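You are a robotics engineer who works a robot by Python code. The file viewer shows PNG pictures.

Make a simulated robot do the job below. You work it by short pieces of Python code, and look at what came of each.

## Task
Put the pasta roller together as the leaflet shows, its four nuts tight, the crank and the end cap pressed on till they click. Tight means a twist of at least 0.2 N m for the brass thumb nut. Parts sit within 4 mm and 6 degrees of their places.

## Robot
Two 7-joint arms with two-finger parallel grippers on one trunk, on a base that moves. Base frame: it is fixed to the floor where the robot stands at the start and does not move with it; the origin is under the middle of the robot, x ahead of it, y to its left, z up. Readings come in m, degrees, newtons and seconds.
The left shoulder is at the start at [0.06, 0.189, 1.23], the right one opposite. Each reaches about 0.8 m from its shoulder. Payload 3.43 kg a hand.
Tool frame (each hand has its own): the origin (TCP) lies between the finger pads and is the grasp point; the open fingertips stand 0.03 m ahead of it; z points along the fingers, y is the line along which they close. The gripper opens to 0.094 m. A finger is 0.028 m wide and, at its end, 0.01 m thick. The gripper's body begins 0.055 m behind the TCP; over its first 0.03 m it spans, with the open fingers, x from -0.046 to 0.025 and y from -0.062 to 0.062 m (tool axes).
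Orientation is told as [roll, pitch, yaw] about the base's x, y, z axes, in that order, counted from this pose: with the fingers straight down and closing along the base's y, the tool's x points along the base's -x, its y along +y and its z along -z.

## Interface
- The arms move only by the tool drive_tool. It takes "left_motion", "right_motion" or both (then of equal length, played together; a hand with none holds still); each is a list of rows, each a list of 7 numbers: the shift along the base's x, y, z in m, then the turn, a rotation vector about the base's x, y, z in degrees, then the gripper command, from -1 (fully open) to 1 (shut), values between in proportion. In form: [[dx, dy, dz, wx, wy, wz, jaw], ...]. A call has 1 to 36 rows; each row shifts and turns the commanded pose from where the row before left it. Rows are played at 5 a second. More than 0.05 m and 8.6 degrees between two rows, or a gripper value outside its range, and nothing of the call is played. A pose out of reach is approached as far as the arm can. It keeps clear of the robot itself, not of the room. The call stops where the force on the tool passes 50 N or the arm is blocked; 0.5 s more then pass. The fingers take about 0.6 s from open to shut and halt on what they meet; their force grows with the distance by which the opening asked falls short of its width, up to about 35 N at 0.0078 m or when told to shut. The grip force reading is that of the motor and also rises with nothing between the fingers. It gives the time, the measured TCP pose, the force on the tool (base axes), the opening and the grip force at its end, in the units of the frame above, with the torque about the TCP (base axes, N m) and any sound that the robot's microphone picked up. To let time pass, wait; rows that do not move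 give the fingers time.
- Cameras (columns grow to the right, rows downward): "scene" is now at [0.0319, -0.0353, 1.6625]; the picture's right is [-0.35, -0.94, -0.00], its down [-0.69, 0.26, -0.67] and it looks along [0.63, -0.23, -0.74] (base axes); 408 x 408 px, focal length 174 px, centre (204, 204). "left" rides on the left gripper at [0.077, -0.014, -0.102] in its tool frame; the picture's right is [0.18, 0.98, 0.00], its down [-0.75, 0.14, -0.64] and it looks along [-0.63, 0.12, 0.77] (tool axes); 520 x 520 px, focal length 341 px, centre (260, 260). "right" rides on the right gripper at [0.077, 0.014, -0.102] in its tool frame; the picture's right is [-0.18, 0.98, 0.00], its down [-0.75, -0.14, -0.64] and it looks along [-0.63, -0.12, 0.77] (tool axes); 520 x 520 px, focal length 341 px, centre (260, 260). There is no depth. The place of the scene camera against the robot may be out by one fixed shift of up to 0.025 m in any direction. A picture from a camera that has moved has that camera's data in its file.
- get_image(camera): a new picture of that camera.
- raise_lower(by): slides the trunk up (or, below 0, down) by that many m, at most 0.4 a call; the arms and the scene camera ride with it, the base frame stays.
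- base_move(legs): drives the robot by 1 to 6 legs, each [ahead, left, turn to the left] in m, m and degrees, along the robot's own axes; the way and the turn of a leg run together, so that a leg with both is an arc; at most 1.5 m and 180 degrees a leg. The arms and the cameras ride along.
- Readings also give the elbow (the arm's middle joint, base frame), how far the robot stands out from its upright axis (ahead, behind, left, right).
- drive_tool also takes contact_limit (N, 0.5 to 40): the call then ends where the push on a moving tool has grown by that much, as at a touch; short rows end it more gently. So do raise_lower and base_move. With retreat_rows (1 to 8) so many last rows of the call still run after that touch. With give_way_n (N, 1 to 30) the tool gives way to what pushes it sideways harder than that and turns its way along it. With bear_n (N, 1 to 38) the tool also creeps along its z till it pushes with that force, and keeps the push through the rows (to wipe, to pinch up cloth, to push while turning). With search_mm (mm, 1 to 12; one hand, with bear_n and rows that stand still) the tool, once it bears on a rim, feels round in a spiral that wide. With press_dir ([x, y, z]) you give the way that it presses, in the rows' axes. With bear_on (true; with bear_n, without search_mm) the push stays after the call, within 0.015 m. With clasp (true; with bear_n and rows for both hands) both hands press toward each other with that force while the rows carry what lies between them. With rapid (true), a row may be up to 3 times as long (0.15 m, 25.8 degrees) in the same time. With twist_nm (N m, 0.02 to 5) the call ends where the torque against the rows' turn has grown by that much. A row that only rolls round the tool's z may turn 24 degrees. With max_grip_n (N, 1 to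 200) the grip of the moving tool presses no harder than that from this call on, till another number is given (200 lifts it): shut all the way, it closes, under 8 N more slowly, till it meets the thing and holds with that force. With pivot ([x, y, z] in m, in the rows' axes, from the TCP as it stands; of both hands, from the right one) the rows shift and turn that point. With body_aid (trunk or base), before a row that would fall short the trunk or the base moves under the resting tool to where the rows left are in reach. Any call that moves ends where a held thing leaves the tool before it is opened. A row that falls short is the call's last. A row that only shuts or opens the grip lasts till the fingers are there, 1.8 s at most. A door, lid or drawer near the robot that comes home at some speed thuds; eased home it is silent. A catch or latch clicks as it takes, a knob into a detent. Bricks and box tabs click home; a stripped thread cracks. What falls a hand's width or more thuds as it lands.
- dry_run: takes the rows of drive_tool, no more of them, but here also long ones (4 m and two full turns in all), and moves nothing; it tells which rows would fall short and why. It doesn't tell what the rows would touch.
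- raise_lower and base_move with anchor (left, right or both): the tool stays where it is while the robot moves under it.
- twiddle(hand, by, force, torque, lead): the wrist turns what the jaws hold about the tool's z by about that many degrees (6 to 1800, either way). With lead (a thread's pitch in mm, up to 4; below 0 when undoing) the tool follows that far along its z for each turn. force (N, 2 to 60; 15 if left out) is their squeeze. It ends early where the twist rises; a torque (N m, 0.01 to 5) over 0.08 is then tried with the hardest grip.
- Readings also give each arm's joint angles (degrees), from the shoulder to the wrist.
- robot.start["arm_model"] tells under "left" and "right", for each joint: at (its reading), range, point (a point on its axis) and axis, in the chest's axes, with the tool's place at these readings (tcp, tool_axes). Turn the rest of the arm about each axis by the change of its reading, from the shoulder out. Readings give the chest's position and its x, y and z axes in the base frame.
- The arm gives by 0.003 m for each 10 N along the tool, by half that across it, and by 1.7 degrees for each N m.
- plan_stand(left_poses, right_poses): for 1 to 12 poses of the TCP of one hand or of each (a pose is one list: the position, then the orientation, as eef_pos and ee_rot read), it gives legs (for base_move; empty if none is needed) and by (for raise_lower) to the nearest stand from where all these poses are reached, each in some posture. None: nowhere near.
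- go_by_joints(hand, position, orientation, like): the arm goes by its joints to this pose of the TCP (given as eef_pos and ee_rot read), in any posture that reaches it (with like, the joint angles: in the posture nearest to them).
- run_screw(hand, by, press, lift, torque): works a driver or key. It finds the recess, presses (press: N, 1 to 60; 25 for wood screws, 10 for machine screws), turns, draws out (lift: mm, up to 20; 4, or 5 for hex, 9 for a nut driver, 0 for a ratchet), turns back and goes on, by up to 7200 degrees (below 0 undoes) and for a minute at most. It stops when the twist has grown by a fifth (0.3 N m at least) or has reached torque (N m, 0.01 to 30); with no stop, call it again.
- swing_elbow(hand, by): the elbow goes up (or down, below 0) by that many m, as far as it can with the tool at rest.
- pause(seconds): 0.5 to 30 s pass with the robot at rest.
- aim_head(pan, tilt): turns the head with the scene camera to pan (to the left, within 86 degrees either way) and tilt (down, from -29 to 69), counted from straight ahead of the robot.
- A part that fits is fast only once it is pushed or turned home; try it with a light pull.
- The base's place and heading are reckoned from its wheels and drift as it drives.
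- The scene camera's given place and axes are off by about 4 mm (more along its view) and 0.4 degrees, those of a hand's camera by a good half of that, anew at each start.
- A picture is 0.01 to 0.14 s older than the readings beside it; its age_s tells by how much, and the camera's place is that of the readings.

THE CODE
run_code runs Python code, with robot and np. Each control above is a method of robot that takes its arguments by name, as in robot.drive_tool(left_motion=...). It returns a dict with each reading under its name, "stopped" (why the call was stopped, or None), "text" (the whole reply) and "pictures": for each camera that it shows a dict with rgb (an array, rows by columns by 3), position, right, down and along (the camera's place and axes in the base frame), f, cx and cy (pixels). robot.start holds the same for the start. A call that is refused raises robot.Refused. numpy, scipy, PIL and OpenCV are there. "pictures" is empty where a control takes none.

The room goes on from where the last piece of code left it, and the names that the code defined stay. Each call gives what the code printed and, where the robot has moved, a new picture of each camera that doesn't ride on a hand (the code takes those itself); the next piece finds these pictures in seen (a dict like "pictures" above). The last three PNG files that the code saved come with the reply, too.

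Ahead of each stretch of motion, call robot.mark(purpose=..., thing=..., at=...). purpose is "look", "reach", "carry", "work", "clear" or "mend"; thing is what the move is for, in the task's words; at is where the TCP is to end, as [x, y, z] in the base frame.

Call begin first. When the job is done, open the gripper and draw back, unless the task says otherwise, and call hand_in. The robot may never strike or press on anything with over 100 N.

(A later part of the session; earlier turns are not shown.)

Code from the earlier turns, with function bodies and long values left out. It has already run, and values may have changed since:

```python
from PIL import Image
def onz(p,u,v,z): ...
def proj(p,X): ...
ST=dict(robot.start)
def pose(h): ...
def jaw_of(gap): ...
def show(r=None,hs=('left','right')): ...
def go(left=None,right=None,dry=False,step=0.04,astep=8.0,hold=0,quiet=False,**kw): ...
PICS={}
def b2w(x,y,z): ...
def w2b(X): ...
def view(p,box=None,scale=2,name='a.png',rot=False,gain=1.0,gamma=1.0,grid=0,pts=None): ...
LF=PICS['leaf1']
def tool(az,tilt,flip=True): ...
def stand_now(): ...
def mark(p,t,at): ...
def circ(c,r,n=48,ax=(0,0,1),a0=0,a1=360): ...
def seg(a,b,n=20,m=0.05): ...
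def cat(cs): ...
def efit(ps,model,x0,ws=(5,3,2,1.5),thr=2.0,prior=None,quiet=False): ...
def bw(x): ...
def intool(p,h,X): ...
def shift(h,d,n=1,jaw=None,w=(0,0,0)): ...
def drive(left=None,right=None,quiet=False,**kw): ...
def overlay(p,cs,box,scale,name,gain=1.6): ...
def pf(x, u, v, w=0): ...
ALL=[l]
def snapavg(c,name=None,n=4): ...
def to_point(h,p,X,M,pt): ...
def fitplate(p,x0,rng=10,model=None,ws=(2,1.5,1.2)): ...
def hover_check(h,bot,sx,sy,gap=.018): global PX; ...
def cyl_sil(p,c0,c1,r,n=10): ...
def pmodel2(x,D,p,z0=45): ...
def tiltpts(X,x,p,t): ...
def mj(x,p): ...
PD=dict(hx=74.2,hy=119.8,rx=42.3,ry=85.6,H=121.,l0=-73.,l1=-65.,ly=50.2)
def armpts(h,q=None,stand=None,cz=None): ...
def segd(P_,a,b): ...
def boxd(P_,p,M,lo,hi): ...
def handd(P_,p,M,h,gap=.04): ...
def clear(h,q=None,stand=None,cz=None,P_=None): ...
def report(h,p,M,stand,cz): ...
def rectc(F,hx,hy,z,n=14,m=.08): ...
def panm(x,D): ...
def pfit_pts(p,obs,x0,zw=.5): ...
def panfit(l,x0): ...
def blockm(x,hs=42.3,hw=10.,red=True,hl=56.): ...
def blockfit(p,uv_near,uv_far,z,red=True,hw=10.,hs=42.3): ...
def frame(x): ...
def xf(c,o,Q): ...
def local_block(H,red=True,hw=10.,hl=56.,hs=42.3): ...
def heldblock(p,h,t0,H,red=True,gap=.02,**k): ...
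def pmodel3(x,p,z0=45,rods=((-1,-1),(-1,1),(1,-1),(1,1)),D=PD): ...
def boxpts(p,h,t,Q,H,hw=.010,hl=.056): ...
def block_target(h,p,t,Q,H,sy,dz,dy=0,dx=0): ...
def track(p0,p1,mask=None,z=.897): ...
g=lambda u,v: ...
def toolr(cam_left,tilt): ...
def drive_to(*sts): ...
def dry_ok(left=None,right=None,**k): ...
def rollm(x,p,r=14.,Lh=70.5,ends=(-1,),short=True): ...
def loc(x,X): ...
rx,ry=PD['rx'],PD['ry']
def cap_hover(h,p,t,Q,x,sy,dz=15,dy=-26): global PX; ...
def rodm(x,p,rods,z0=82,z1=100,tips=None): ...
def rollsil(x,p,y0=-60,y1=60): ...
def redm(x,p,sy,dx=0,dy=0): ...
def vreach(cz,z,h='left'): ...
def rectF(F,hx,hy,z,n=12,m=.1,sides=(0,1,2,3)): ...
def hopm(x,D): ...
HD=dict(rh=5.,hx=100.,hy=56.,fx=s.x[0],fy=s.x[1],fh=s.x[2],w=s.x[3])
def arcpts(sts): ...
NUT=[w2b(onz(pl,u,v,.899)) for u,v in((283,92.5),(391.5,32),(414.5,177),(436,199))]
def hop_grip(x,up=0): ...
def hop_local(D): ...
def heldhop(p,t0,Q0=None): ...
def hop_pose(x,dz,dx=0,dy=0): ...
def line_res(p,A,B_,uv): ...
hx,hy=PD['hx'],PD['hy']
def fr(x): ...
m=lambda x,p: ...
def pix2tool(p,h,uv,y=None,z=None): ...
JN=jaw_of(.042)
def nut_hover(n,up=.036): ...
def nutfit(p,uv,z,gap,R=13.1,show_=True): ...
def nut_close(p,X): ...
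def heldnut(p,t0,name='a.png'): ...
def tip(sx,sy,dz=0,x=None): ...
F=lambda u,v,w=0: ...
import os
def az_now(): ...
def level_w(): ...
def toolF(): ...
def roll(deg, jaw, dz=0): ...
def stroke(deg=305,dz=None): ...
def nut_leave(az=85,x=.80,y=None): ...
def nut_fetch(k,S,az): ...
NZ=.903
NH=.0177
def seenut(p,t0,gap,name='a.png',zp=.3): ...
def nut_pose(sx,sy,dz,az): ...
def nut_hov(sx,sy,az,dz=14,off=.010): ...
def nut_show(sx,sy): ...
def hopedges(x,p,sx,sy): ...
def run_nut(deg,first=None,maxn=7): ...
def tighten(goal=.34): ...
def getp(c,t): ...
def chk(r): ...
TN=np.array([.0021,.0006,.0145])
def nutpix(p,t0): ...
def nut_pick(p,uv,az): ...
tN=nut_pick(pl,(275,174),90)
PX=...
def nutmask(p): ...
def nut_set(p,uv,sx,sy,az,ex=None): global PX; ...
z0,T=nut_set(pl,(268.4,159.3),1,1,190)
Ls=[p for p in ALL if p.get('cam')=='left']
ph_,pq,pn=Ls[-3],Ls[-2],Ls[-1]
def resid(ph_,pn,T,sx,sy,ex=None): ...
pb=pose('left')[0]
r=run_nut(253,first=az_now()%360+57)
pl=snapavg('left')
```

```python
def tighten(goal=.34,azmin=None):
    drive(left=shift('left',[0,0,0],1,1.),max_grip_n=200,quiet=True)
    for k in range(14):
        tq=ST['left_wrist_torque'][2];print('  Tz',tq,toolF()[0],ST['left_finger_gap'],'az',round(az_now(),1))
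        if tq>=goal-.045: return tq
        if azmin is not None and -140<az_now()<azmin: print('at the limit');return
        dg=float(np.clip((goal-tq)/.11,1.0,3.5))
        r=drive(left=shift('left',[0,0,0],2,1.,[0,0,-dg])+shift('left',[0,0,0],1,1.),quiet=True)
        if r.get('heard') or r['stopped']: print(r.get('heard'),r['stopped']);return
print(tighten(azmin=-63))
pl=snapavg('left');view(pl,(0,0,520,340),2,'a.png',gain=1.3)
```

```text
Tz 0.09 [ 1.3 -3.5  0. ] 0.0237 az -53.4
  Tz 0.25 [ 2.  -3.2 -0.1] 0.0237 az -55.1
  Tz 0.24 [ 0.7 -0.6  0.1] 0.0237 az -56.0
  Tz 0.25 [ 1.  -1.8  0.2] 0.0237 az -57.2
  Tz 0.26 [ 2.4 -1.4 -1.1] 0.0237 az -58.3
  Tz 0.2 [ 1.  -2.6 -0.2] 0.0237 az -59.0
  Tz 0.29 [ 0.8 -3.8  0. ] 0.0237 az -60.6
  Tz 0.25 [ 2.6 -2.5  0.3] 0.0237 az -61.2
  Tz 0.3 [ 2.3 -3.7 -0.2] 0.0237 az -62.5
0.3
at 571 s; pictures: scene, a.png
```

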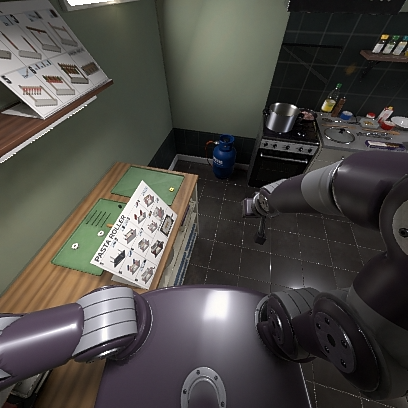

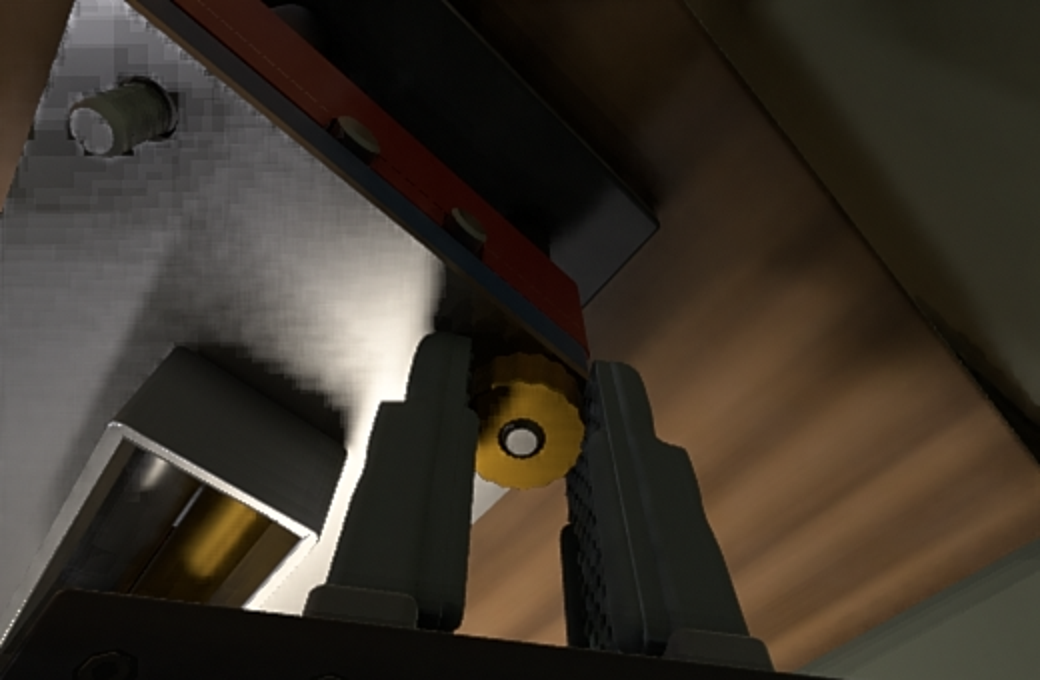

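```python
r=chk(drive(left=shift('left',[0,0,0],3,1.,[0,0,-4])+shift('left',[0,0,0],1,1.)));print(r.get('heard'))
ts=[]
for i in range(1): ts.append(ST['left_wrist_torque'][2])
if ts[0]<.25: raise RuntimeError('low')
nut_leave(az=20,x=.81,y=stand_now()[1]+.03)
if ST['stopped']: raise RuntimeError(ST['stopped'])
pl=snapavg('left');view(pl,(0,0,520,340),2,'a.png',gain=1.3,grid=20)
pp=[p for p in ALL if p.get('cam')=='left' and abs(p['t']-502.5)<.2][0];print(w2b(onz(pp,382,287,NZ)),NUT[1])
```

```text
t 571.8 stopped: None
  left [0.972  0.2687 1.0327] [ -0.3   0.3 -84.8] F [-3.9, 1.6, -0.1] T [0.03, 0.13, 0.41] gap 0.0236 gf 33.2 q [110.3, 66.0, 17.4, 50.2, -0.5, 46.7, -96.0]
  > left joints allow a turn about the tool's z of: [70.0, -270.0]
  > stops so far: 2
None
t 575.5 stopped: None
  left [0.8791 0.0761 1.1025] [0.1 0.4 1.1] F [-0.3, -0.2, 0.2] T [0.0, 0.05, 0.03] gap 0.042 gf 0.1 q [87.3, 35.5, 30.6, 79.8, 0.0, 34.6, 12.5]
  > left joints allow a turn about the tool's z of: [180.0, -160.0]
  > stops so far: 2
[ 0.5386 -0.4406  0.903 ] [ 0.5417 -0.4327  0.899 ]
at 575 s; pictures: scene, a.png
```

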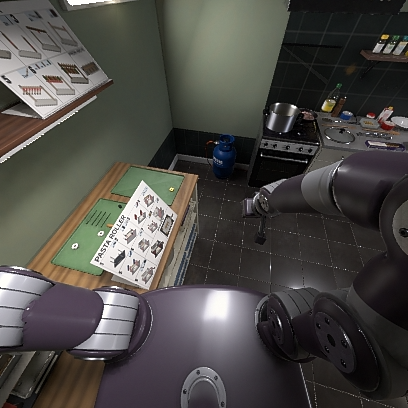

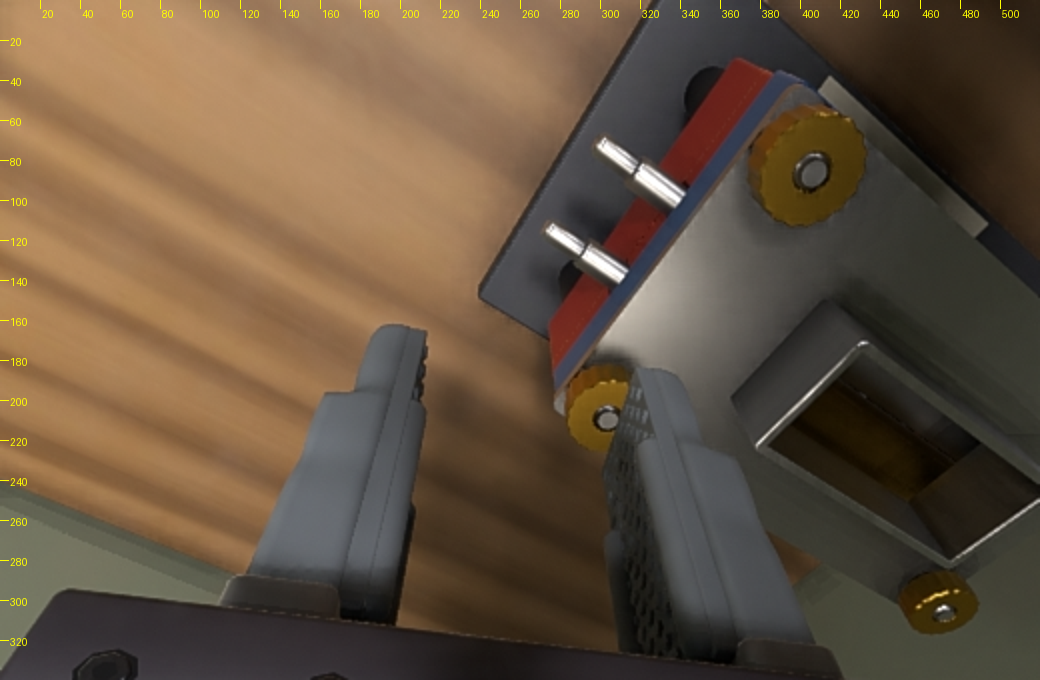

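```python
NUT[1]=np.array([.535,-.437,.903]);S=(.162,-.23,-80.5)
ph,Mh=b2w(NUT[1][0],NUT[1][1],.958),tool(20,0,False);report('left',ph-[0,0,.04],Mh,S,1.352)
for w_ in((.74,-.34,1.07),(.65,-.40,1.02)): report('left',b2w(*w_),Mh,S,1.352)
mark('reach','brass thumb nut',ph-[0,0,.04]);chk(drive_to(S))
wl=[(b2w(.72,-.36,1.06),Mh,JN),(ph,Mh,JN)]
if dry_ok(left=wl):
    chk(go(left=wl))
    pl=snapavg('left');view(pl,(0,0,520,340),2,'b.png',gain=1.4,grid=20,pts=[b2w(*NUT[1])])
```

```text
left slope 84 .. 90 clear 0.131 .. 0.131 best (14.4, array([35., 32., 81., 67., -0.,  0., 65.])) {'fing': np.float64(0.134), 'body': np.float64(0.1), 'cam': np.float64(0.201)}
left slope 45 .. 71 clear 0.109 .. 0.109 best (35.0, array([ 68.,  45.,  14., 101.,  -0.,  20.,  32.])) {'fing': np.float64(0.103), 'body': np.float64(0.075), 'cam': np.float64(0.103)}
left slope 63 .. 89 clear 0.095 .. 0.095 best (48.0, array([54., 37., 37., 99., -0.,  7., 46.])) {'fing': np.float64(0.112), 'body': np.float64(0.076), 'cam': np.float64(0.153)}
base None [  0.1613  -0.231  -80.6   ]
11 rows; every row is in reach
t 581.6 stopped: None
  left [ 0.3681 -0.5829  0.9644] [0.1 0.  1.4] F [-0.6, 0.2, 0.0] T [-0.01, 0.03, 0.0] gap 0.042 gf 0.1 q [34.5, 35.5, 56.0, 96.4, 1.2, -7.9, 64.6]
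  > left joints allow a turn about the tool's z of: [230.0, -270.0]
  > stops so far: 2
at 582 s; pictures: scene, b.png
```

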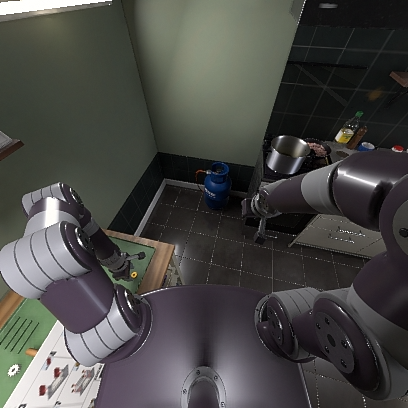

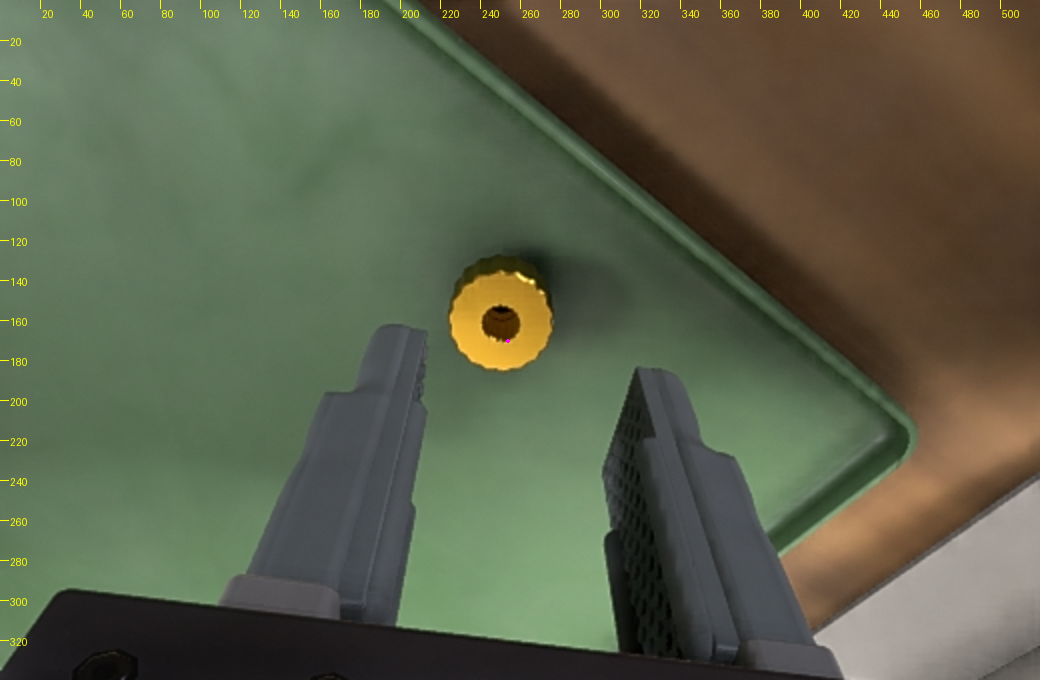

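```python
tN=nut_pick(pl,(250.5,162),20)
```

```text
fit [ 531.78 -440.82   12.78    4.75] n 88 / 90 inl 79 med 0.21
[ -0.6676  -6.3635 -47.1065] [-0.1728  0.1925  0.1617]
Traceback (most recent call last):
  File "code197", line 1, in <module>
    tN=nut_pick(pl,(250.5,162),20)
  File "code187", line 7, in nut_pick
    chk(drive(left=shift('left',d,3,JN,w),quiet=True))
    ~~~^^^^^^^^^^^^^^^^^^^^^^^^^^^^^^^^^^^^^^^^^^^^^^^
  File "code186", line 3, in chk
    if r['stopped']: raise RuntimeError(r['stopped'])
                     ^^^^^^^^^^^^^^^^^^^^^^^^^^^^^^^^
RuntimeError: stopped in row 3 (left hand): the force on the tool passed its limit at 61 N (the readings are from after the stop); the commanded pose is now the measured one
at 583 s; hardest force stop 61 N; pictures: scene
```

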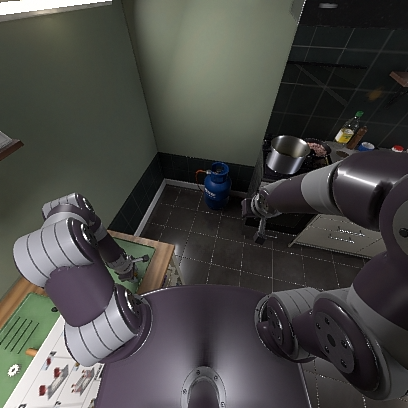

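```python
show();print(w2b(pose('left')[0]))
pl=snapavg('left');view(pl,(0,0,520,340),2,'b.png',gain=1.4,grid=20,pts=[b2w(.53178,-.44082,.903)])
```

```text
t 583.0 stopped: stopped in row 3 (left hand): the force on the tool passed its limit at 61 N (the readings are from after the stop); the commanded pose is now the measured one
  left [ 0.3645 -0.5885  0.9145] [0.1 0.1 1.3] F [-1.3, 0.0, 1.7] T [0.02, -0.01, 0.0] gap 0.0419 gf 0.1 q [33.3, 46.4, 56.2, 86.8, 0.4, -9.4, 66.5]
  right [-0.1315 -0.6045  1.2797] [  0.  -25.2 -98.9] F [-0.5, -0.5, 0.4] T [0.02, 0.0, -0.04] gap 0.0306 gf 0.0 q [-7.4, -8.4, 14.1, 137.7, -15.1, 12.1, 21.5]
  > left joints allow a turn about the tool's z of: [360.0, -270.0]
  > stops so far: 3, the hardest at 61 N
  > stopped in row 3 (left hand): the force on the tool passed its limit at 61 N (the readings are from after the stop); the commanded pose is now the measured one
[ 0.5324 -0.4424  0.9145]
at 583 s; pictures: b.png
```

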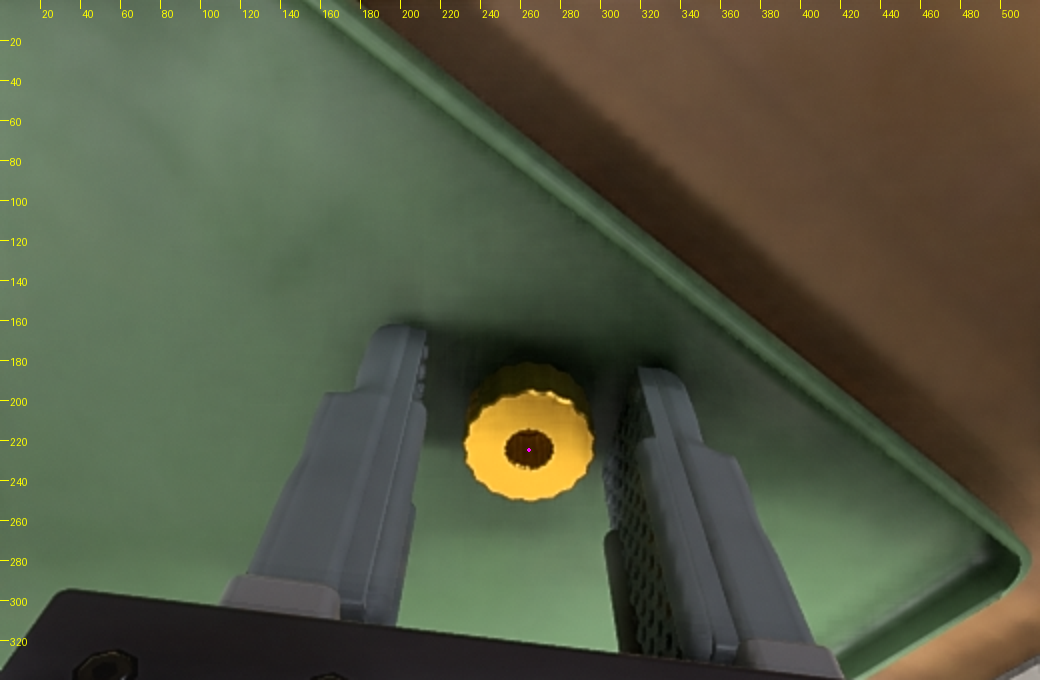

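```python
X,v=nutfit(pl,(264.5,224.5),NZ,.042,R=12.7,show_=False);t=intool(pl,'left',X);print(t*1000)
_,M=pose('left');e=t-TN
mark('mend','brass thumb nut',pose('left')[0]+M@e)
chk(drive(left=shift('left',M@e,1,jaw_of(.036))+shift('left',[0,0,0],1,1.0),quiet=True,max_grip_n=22))
q1=snapavg('left');t1,u1=nutpix(q1,TN)
mark('carry','brass thumb nut',pose('left')[0]+[0,0,.025])
chk(drive(left=shift('left',[0,0,.022],3,1.0)))
q2=snapavg('left');tN,u2=nutpix(q2,t1);print('creep px',u2-u1)
im=np.concatenate([np.asarray(p['rgb'],float)[150:260,195:325] for p in (q1,q2)],1)
Image.fromarray(np.clip(im*1.4,0,255).astype(np.uint8)).resize((1560,660),Image.BICUBIC).save('a.png')
```

```text
fit [ 531.82 -440.75   12.72    4.76] n 83 / 90 inl 73 med 0.2
[ 2.0551  1.9761 11.4317]
   fit [ 2.59  0.41 14.5 ] n 67 / 102 inl 51 med 0.22
pixel [261.  219.1]
t 585.6 stopped: None
  left [ 0.3664 -0.5866  0.9393] [0.1 0.  1.2] F [0.4, 0.6, -0.9] T [0.03, -0.02, 0.01] gap 0.0232 gf 19.2 q [33.9, 40.6, 56.2, 91.8, 0.2, -8.6, 66.1]
  > left joints allow a turn about the tool's z of: [360.0, -270.0]
  > stops so far: 3, the hardest at 61 N
   fit [ 2.58  0.4  14.5 ] n 66 / 102 inl 50 med 0.17
pixel [261.  219.1]
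creep px [-0.0578  0.0088]
at 586 s; pictures: scene, a.png
```

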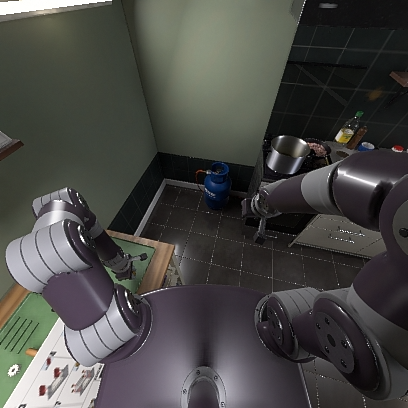

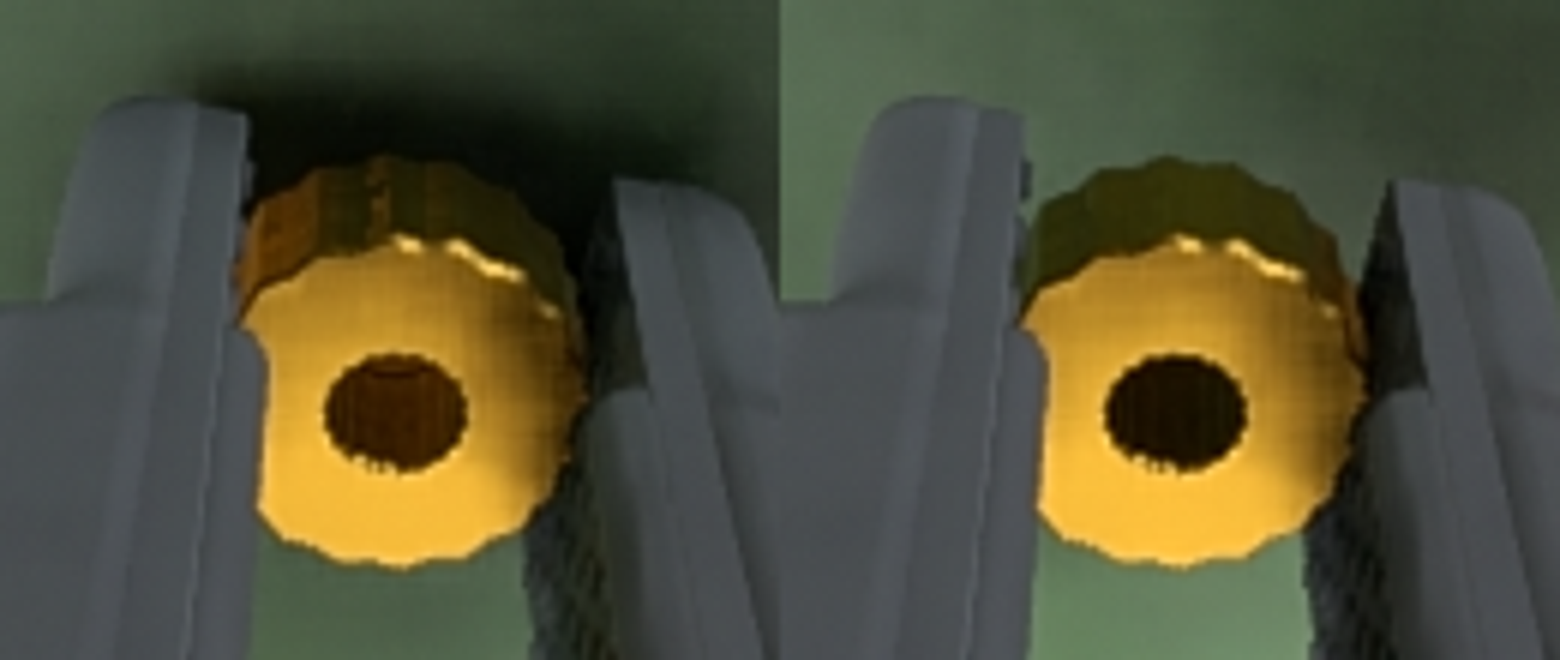

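```python
st=stand_now();S=(.178,.325,-80)
mark('carry','brass thumb nut',nut_pose(-1,1,0,195)[0])
wl=[(b2w(.70,-.385,1.04),tool(90,0,False),1),(b2w(st[0]+.61,st[1]+.06,1.10),tool(155,0,False),1)]
if dry_ok(left=wl):
    chk(go(left=wl))
    t,u=nutpix(snapavg('left'),tN)
    if abs(u[1]-u2[1])>1.2: raise RuntimeError('creep')
    chk(drive_to(S))
    pl=snapavg('left');overlay(pl,pmodel3(PX,pl,104),(0,0,520,340),2,'a.png',1.3)
```

```text
18 rows; every row is in reach
t 590.2 stopped: None
  left [ 0.6773 -0.4078  1.0983] [  0.1  -0.4 136.5] F [-0.1, -0.2, -1.2] T [0.01, 0.03, 0.0] gap 0.0232 gf 18.8 q [92.2, 33.9, 32.4, 82.0, -0.2, 31.9, 143.4]
  > left joints allow a turn about the tool's z of: [310.0, -20.0]
  > stops so far: 3, the hardest at 61 N
   fit [ 2.55  0.36 14.5 ] n 66 / 102 inl 56 med 0.18
pixel [260.9 219.1]
base None [  0.1774   0.3394 -80.    ]
at 594 s; pictures: scene, a.png
```

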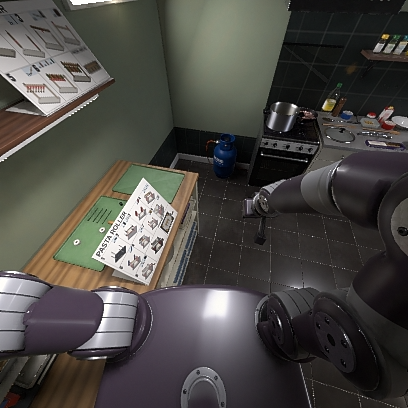

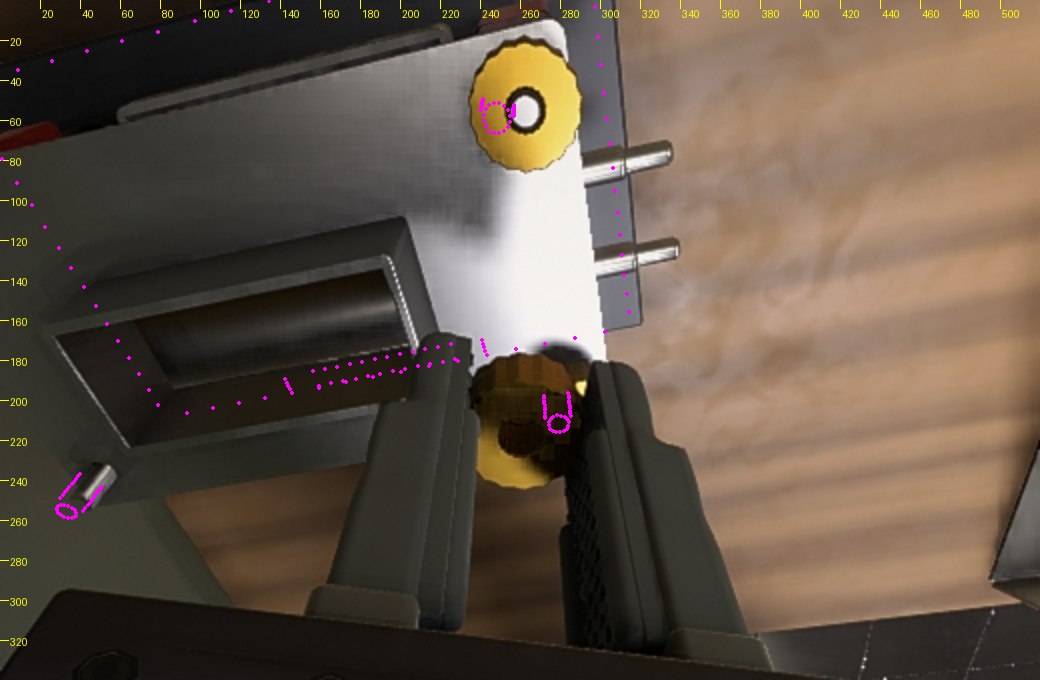

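```python
PX=pfit_pts(pl,[((rx,-ry,PD['H']),(262.7,55.3)),((-rx,ry,PD['H']),(42,250.5)),((-hx,-hy,0),(320.5,161.5))],np.r_[PX[:3],897],zw=3);PX[3]=897
hv=nut_hov(-1,1,193,dz=18)
if dry_ok(left=[hv]):
    chk(go(left=[hv],step=.03));pl=nut_show(-1,1);print((pose('left')[0]-hv[0])*1000)
```

```text
pts fit [793.83 474.4   -2.64 896.67] res [ 0.5 -0.6 -1.6  1.8  1.2  0.6 -1. ]
5 rows; every row is in reach
t 595.5 stopped: None
  left [0.8832 0.2973 1.0684] [  0.2  -0.2 174.4] F [-0.8, 0.5, -0.2] T [-0.01, 0.01, -0.01] gap 0.0232 gf 19.1 q [114.2, 42.6, 30.4, 74.1, 0.1, 33.1, 158.6]
  > left joints allow a turn about the tool's z of: [330.0, -10.0]
  > stops so far: 3, the hardest at 61 N
[ 0.9254  2.6033 -1.3003]
at 596 s; pictures: scene, a.png
```

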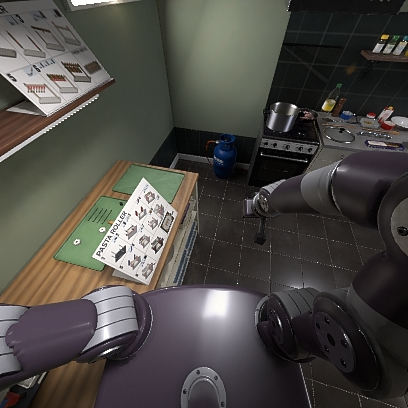

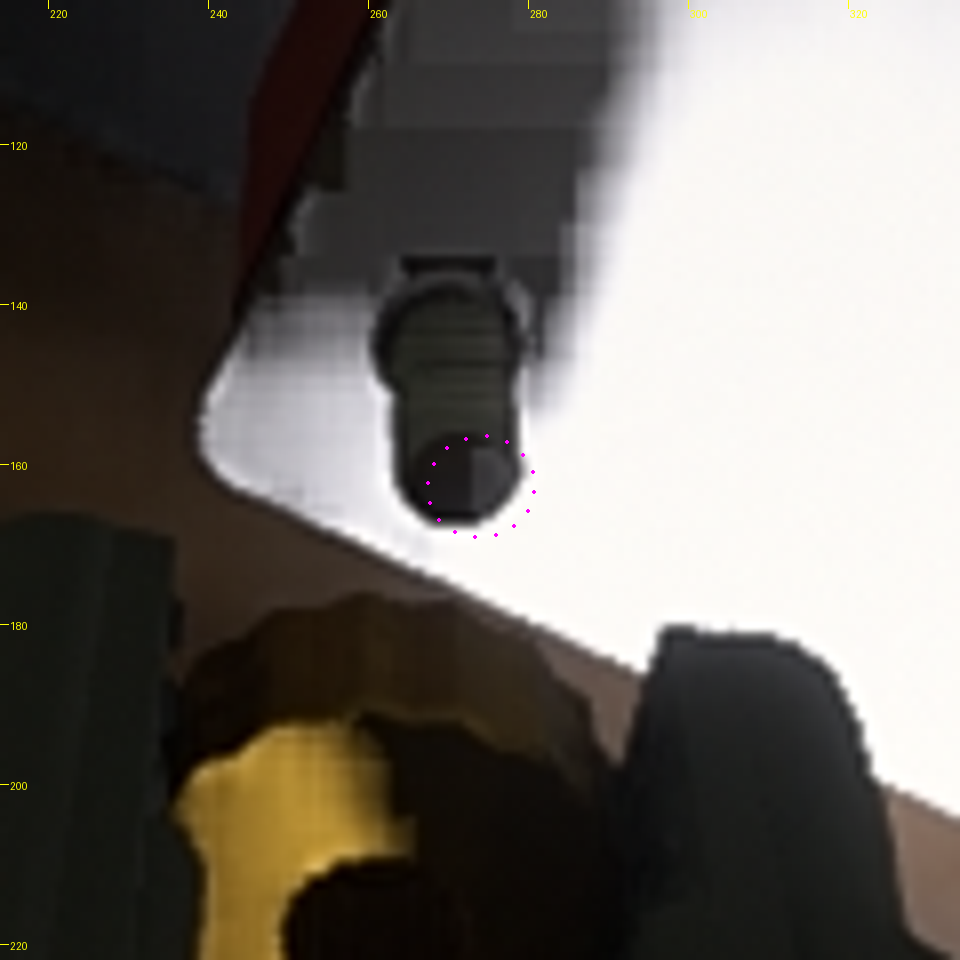

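```python
def hopedges(x,p,sx,sy):
    F=lambda u,v,w=103:pf(np.r_[x[:3],PX[3]],u,v,w)
    return cat([seg(F(sx*HD['hy'],-sy*10),F(sx*HD['hy'],sy*92),36,0),seg(F(sx*50,sy*HD['hx']),F(-sx*20,sy*HD['hx']),28,0)])
sx,sy,az=-1,1,193;p=pl
T=onz(p,271.2,161.9,tip(sx,sy)[2]);e=w2b(T-tip(sx,sy))*1000;print('tip off model',e);PX=PX+np.array([e[0],e[1],0,0])
d,w=to_point('left',p,T+[0,0,NH+.004],tool(az,0,False),tN);z0=pose('left')[0][2]+d[2]-.004
chk(drive(left=shift('left',d,3,w=w),quiet=True))
q=snapavg('left');nutmask(p);nutmask(q);m=lambda x,p:hopedges(x,p,sx,sy)
xa=efit(p,m,PX[:3],ws=(3,2,1.5),prior=[0,0,2]);xb=efit(q,m,xa,ws=(5,3,2,1.5),prior=[0,0,2])
T2=T+pf(np.r_[xb,PX[3]],sx*rx,sy*ry)-pf(np.r_[xa,PX[3]],sx*rx,sy*ry);e=intool(q,'left',T2)-tN;print('rest',e*1000);e[2]=0
overlay(q,cat([m(xb,q),circ(T2-[0,0,.0195],.0047,20)]),(160,60,460,280),4,'b.png',1.3)
```

```text
tip off model [-0.0718  1.4469  0.    ]
   fit [793.67 476.04  -2.65] n 44 / 64 inl 41 med 0.07
   fit [793.92 475.95  -2.68] n 33 / 64 inl 32 med 0.11
rest [-0.8524 -0.3521 22.6749]
at 597 s; pictures: scene, b.png
```

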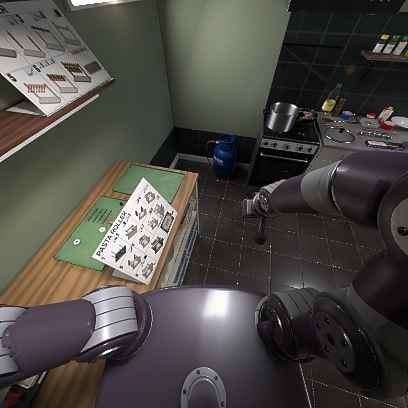

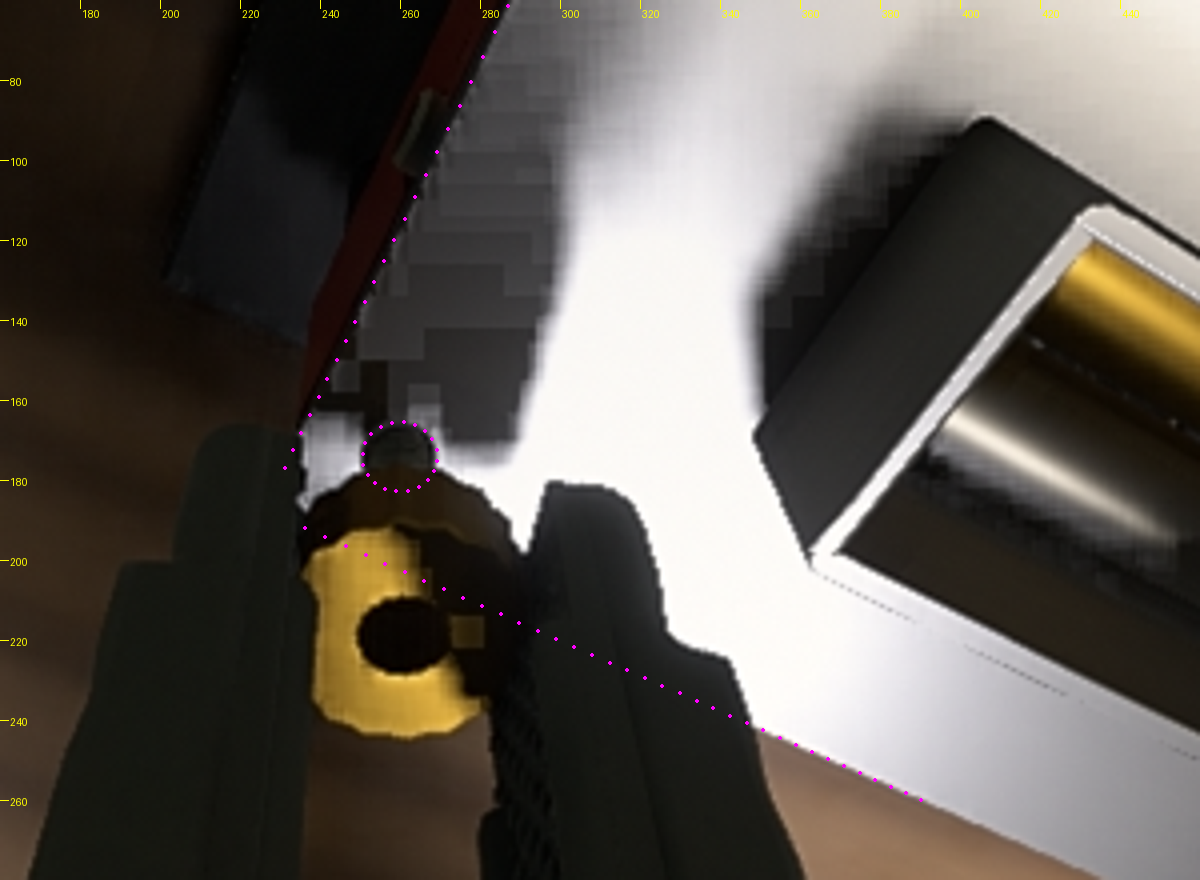

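```python
r=drive(left=shift('left',pose('left')[1]@np.array([-.0002,-.0003,.001]),1)+shift('left',[0,0,-.0195],7),contact_limit=7)
print('below tip',(z0-pose('left')[0][2])*1000,toolF(),r.get('heard'))
pl=snapavg('left');view(pl,(190,130,330,260),7,'a.png',gain=1.5)
```

```text
t 599.1 stopped: stopped in row 8 (left hand): the force on the tool changed by as much as was asked; the commanded pose now lies on the row's line, as far along as the tool got
  left [0.8914 0.2932 1.0386] [ -0.3   0.1 174.9] F [-0.7, 1.0, -0.4] T [0.02, 0.09, 0.02] gap 0.0232 gf 19.6 q [113.2, 48.1, 30.2, 70.2, -0.4, 31.3, 160.5]
  > left joints allow a turn about the tool's z of: [330.0, -10.0]
  > stops so far: 3, the hardest at 61 N
  > stopped in row 8 (left hand): the force on the tool changed by as much as was asked; the commanded pose now lies on the row's line, as far along as the tool got
below tip 13.961602422787767 (array([-0.8, -0.9,  0.4]), array([ 0.01, -0.09, -0.02])) None
at 599 s; pictures: scene, a.png
```

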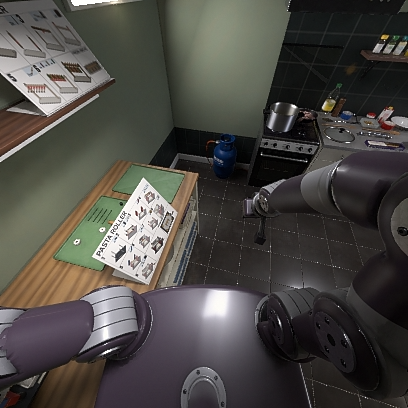

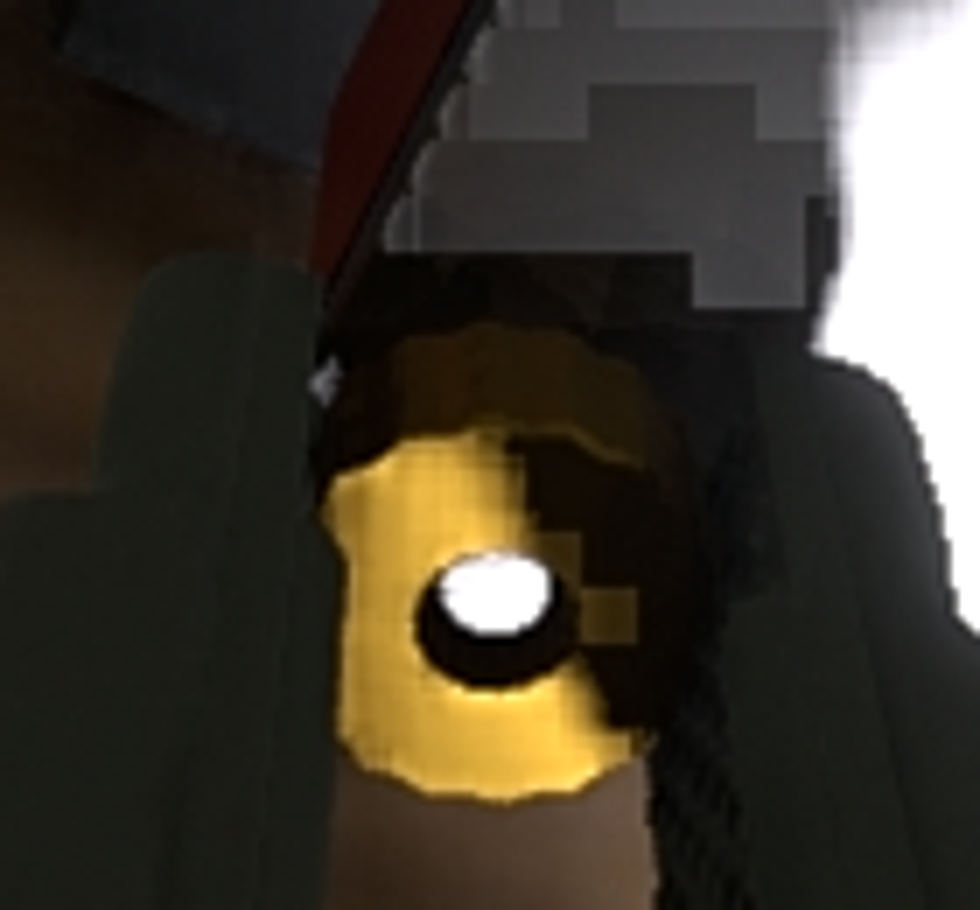

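```python
r=run_nut(256,first=az_now()%360+57)
pl=snapavg('left');t=seenut(pl,TN,.025);print(az_now())
```

```text
0 None z 1.0381 q7 -90.3 [ 0.   3.2 -2.3] [-0.05  0.05 -0.01] 0.0235 None
1 None z 1.0363 q7 -90.5 [-0.4  2.6  0.1] [-0.09  0.02 -0.03] 0.0253 None
2 None z 1.0347 q7 -89.9 [-0.3  2.8 -0.4] [-0.07  0.06 -0.04] 0.0253 None
3 None z 1.034 q7 -89.9 [ 3.8  2.1 -2.6] [ 0.03  0.03 -0.05] 0.0235 None
4 None z 1.0324 q7 -90.1 [ 1.3  0.1 -2.8] [-0.03  0.02 -0.03] 0.0249 None
5 stopped in row 24 (left hand): the torque grew by the amount asked; the commanded pose is now the measured one z 1.0312 q7 -45.9 [ 0.2 -0.   1. ] [ 0.02  0.06 -0.03] 0.0245 None
   fit [ 1.87  0.72 14.08] n 65 / 102 inl 55 med 0.33
pixel [261.4 221.3]
-13.099301873261368
at 634 s; pictures: scene, a.png
```

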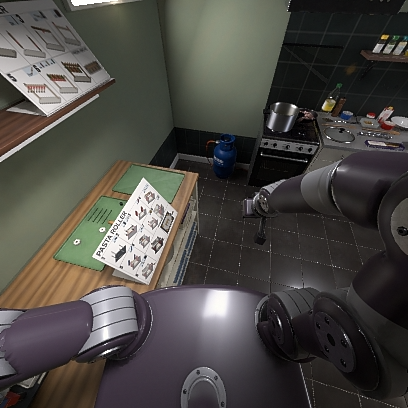

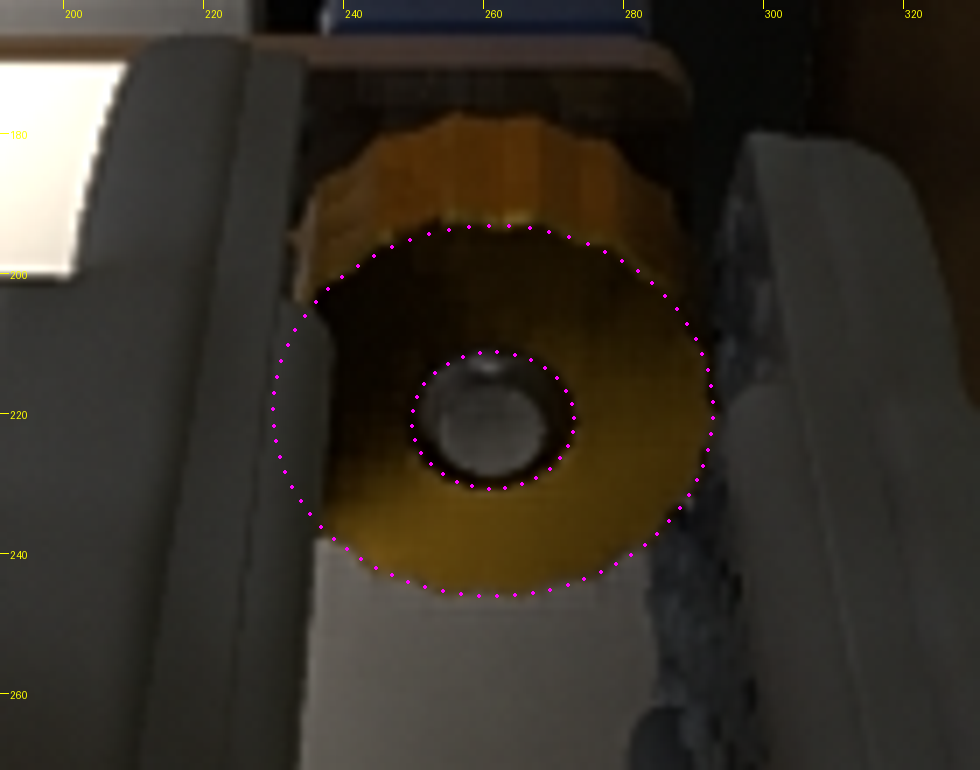

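```python
def tighten(goal=.36,azmin=None):
    drive(left=shift('left',[0,0,0],1,1.),max_grip_n=200,quiet=True)
    for k in range(10):
        tq=ST['left_wrist_torque'][2];print('  Tz',tq,toolF()[0],ST['left_finger_gap'],'az',round(az_now(),1))
        if tq>=goal-.045: return tq
        r=drive(left=shift('left',[0,0,0],2,1.,[0,0,-3.])+shift('left',[0,0,0],1,1.),quiet=True)
        if r.get('heard') or r['stopped']: print(r.get('heard'),r['stopped']);return
print(tighten())
```

```text
Tz 0.22 [ 0.7 -0.6 -1.5] 0.024 az -13.3
  Tz 0.23 [ 0.5 -2.5  0. ] 0.0239 az -16.0
  Tz 0.28 [-2.1  1.6 -0.5] 0.024 az -18.7
  Tz 0.33 [0.6 1.2 0.9] 0.024 az -21.9
0.33
at 637 s; pictures: scene
```

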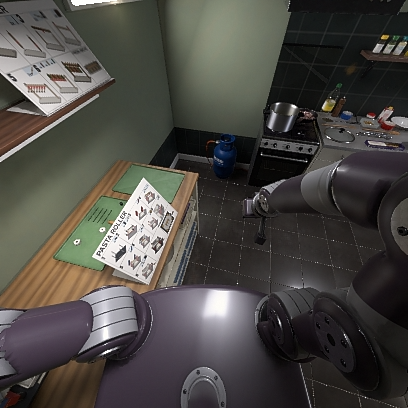

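```python
print(type(LF),LF.keys() if isinstance(LF,dict) else np.shape(LF))
print(os.listdir('pics')[:10],len(os.listdir('pics')))
print([(i,p.get('cam'),p.get('t')) for i,p in enumerate(ALL)][:70])
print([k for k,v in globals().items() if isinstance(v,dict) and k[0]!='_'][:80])
```

```text
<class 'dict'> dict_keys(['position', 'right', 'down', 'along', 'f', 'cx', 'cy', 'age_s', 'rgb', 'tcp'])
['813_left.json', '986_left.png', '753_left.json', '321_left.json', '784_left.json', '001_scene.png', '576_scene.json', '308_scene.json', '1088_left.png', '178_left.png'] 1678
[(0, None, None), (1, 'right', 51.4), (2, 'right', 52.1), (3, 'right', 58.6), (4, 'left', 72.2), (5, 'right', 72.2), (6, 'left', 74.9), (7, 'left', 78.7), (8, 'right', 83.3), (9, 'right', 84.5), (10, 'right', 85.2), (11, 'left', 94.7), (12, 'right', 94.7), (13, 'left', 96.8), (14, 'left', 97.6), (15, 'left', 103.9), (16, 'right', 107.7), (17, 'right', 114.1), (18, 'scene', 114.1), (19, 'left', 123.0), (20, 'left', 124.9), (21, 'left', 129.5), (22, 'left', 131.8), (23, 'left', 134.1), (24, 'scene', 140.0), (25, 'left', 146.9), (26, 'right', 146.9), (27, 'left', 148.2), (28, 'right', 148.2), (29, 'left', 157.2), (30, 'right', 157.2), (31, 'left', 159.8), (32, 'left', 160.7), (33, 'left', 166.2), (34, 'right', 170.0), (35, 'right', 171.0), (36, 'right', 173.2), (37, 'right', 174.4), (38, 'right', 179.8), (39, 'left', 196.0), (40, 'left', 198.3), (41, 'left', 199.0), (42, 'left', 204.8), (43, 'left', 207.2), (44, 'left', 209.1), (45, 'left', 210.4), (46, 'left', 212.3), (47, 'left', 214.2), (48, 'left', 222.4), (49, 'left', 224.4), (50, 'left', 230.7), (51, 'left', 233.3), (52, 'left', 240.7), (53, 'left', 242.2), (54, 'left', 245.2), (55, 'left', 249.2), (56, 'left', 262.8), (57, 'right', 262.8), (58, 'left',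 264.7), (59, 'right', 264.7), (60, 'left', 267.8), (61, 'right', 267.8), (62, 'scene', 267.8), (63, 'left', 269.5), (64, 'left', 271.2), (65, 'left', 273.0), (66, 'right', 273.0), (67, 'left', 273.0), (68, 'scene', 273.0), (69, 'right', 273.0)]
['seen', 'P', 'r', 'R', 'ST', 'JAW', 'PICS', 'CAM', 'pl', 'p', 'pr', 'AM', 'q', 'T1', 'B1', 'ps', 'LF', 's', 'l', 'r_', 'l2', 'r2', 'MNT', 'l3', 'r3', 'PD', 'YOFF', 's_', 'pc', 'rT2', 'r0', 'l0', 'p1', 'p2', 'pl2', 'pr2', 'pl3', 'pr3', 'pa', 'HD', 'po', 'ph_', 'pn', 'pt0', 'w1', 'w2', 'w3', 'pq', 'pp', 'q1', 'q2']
at 637 s; pictures: none, as the robot has not moved
```

```python
view(LF,scale=2.4,name='a.png',gain=1.0,grid=40)
ids=[39,40,41,44,45,46,47,48]
im=np.concatenate([np.concatenate([np.asarray(ALL[i]['rgb'],float)[:340] for i in ids[k:k+4]],1) for k in(0,4)],0)
Image.fromarray(np.clip(im*1.2,0,255).astype(np.uint8)).save('b.png')
print(list(PICS.keys()))
```

```text
['leaf1', 'base1', 'tray1', 's2', 's3', 't2a', 'x', 'l', 'r', 'l2', 'r2', 'l3', 'r3', 's', 'm0', 'm0s', 'm0r', 'm1', 'm2', 'm3', 'm4', 'm5', 'n0', 'n0r', 'n0s', 'n1', 'n1r', 'n2', 'n2r', 'n3', 'n3r', 'o0', 'o0r', 'o1', 'o1r', 'p0', 'p1', 'p2', 'p3', 'p4', 'q0', 'q1', 'q2', 'q3', 'q4', 'r0', 'r1', 'r4', 'r5', 'r6', 'r7', 'r8', 'r9', 's0', 's1', 's4', 't0', 't1']
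at 637 s; pictures: a.png
```

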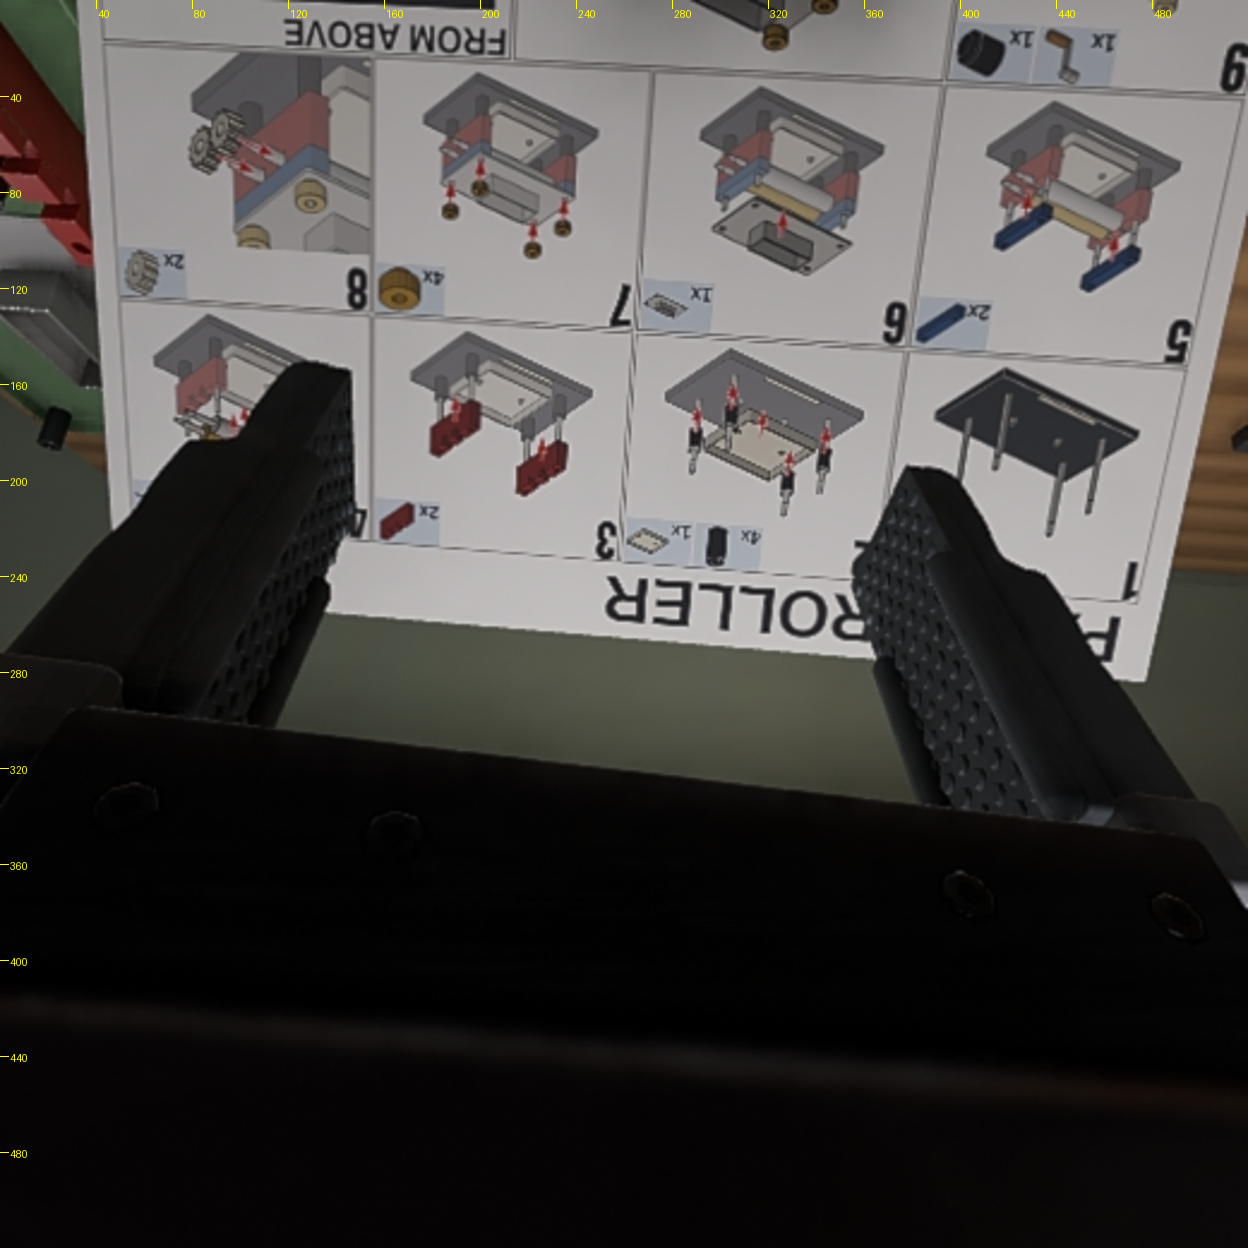

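```python
def sheet(ids,name,nc=3,gain=1.2):
    ims=[np.asarray(ALL[i]['rgb'],float)[:340] for i in ids];rows=[np.concatenate(ims[k:k+nc],1) for k in range(0,len(ims),nc)]
    Image.fromarray(np.clip(np.concatenate(rows,0)*gain,0,255).astype(np.uint8)).save(name)
sheet([39,40,41,42,43,44,45,46,47],'a.png');sheet([48,49,50,51,52,53,54,55,60],'b.png')
view(PICS['leaf1'],scale=2.4,name='c.png',rot=True)
```

```text
at 637 s; pictures: a.png, b.png, c.png
```

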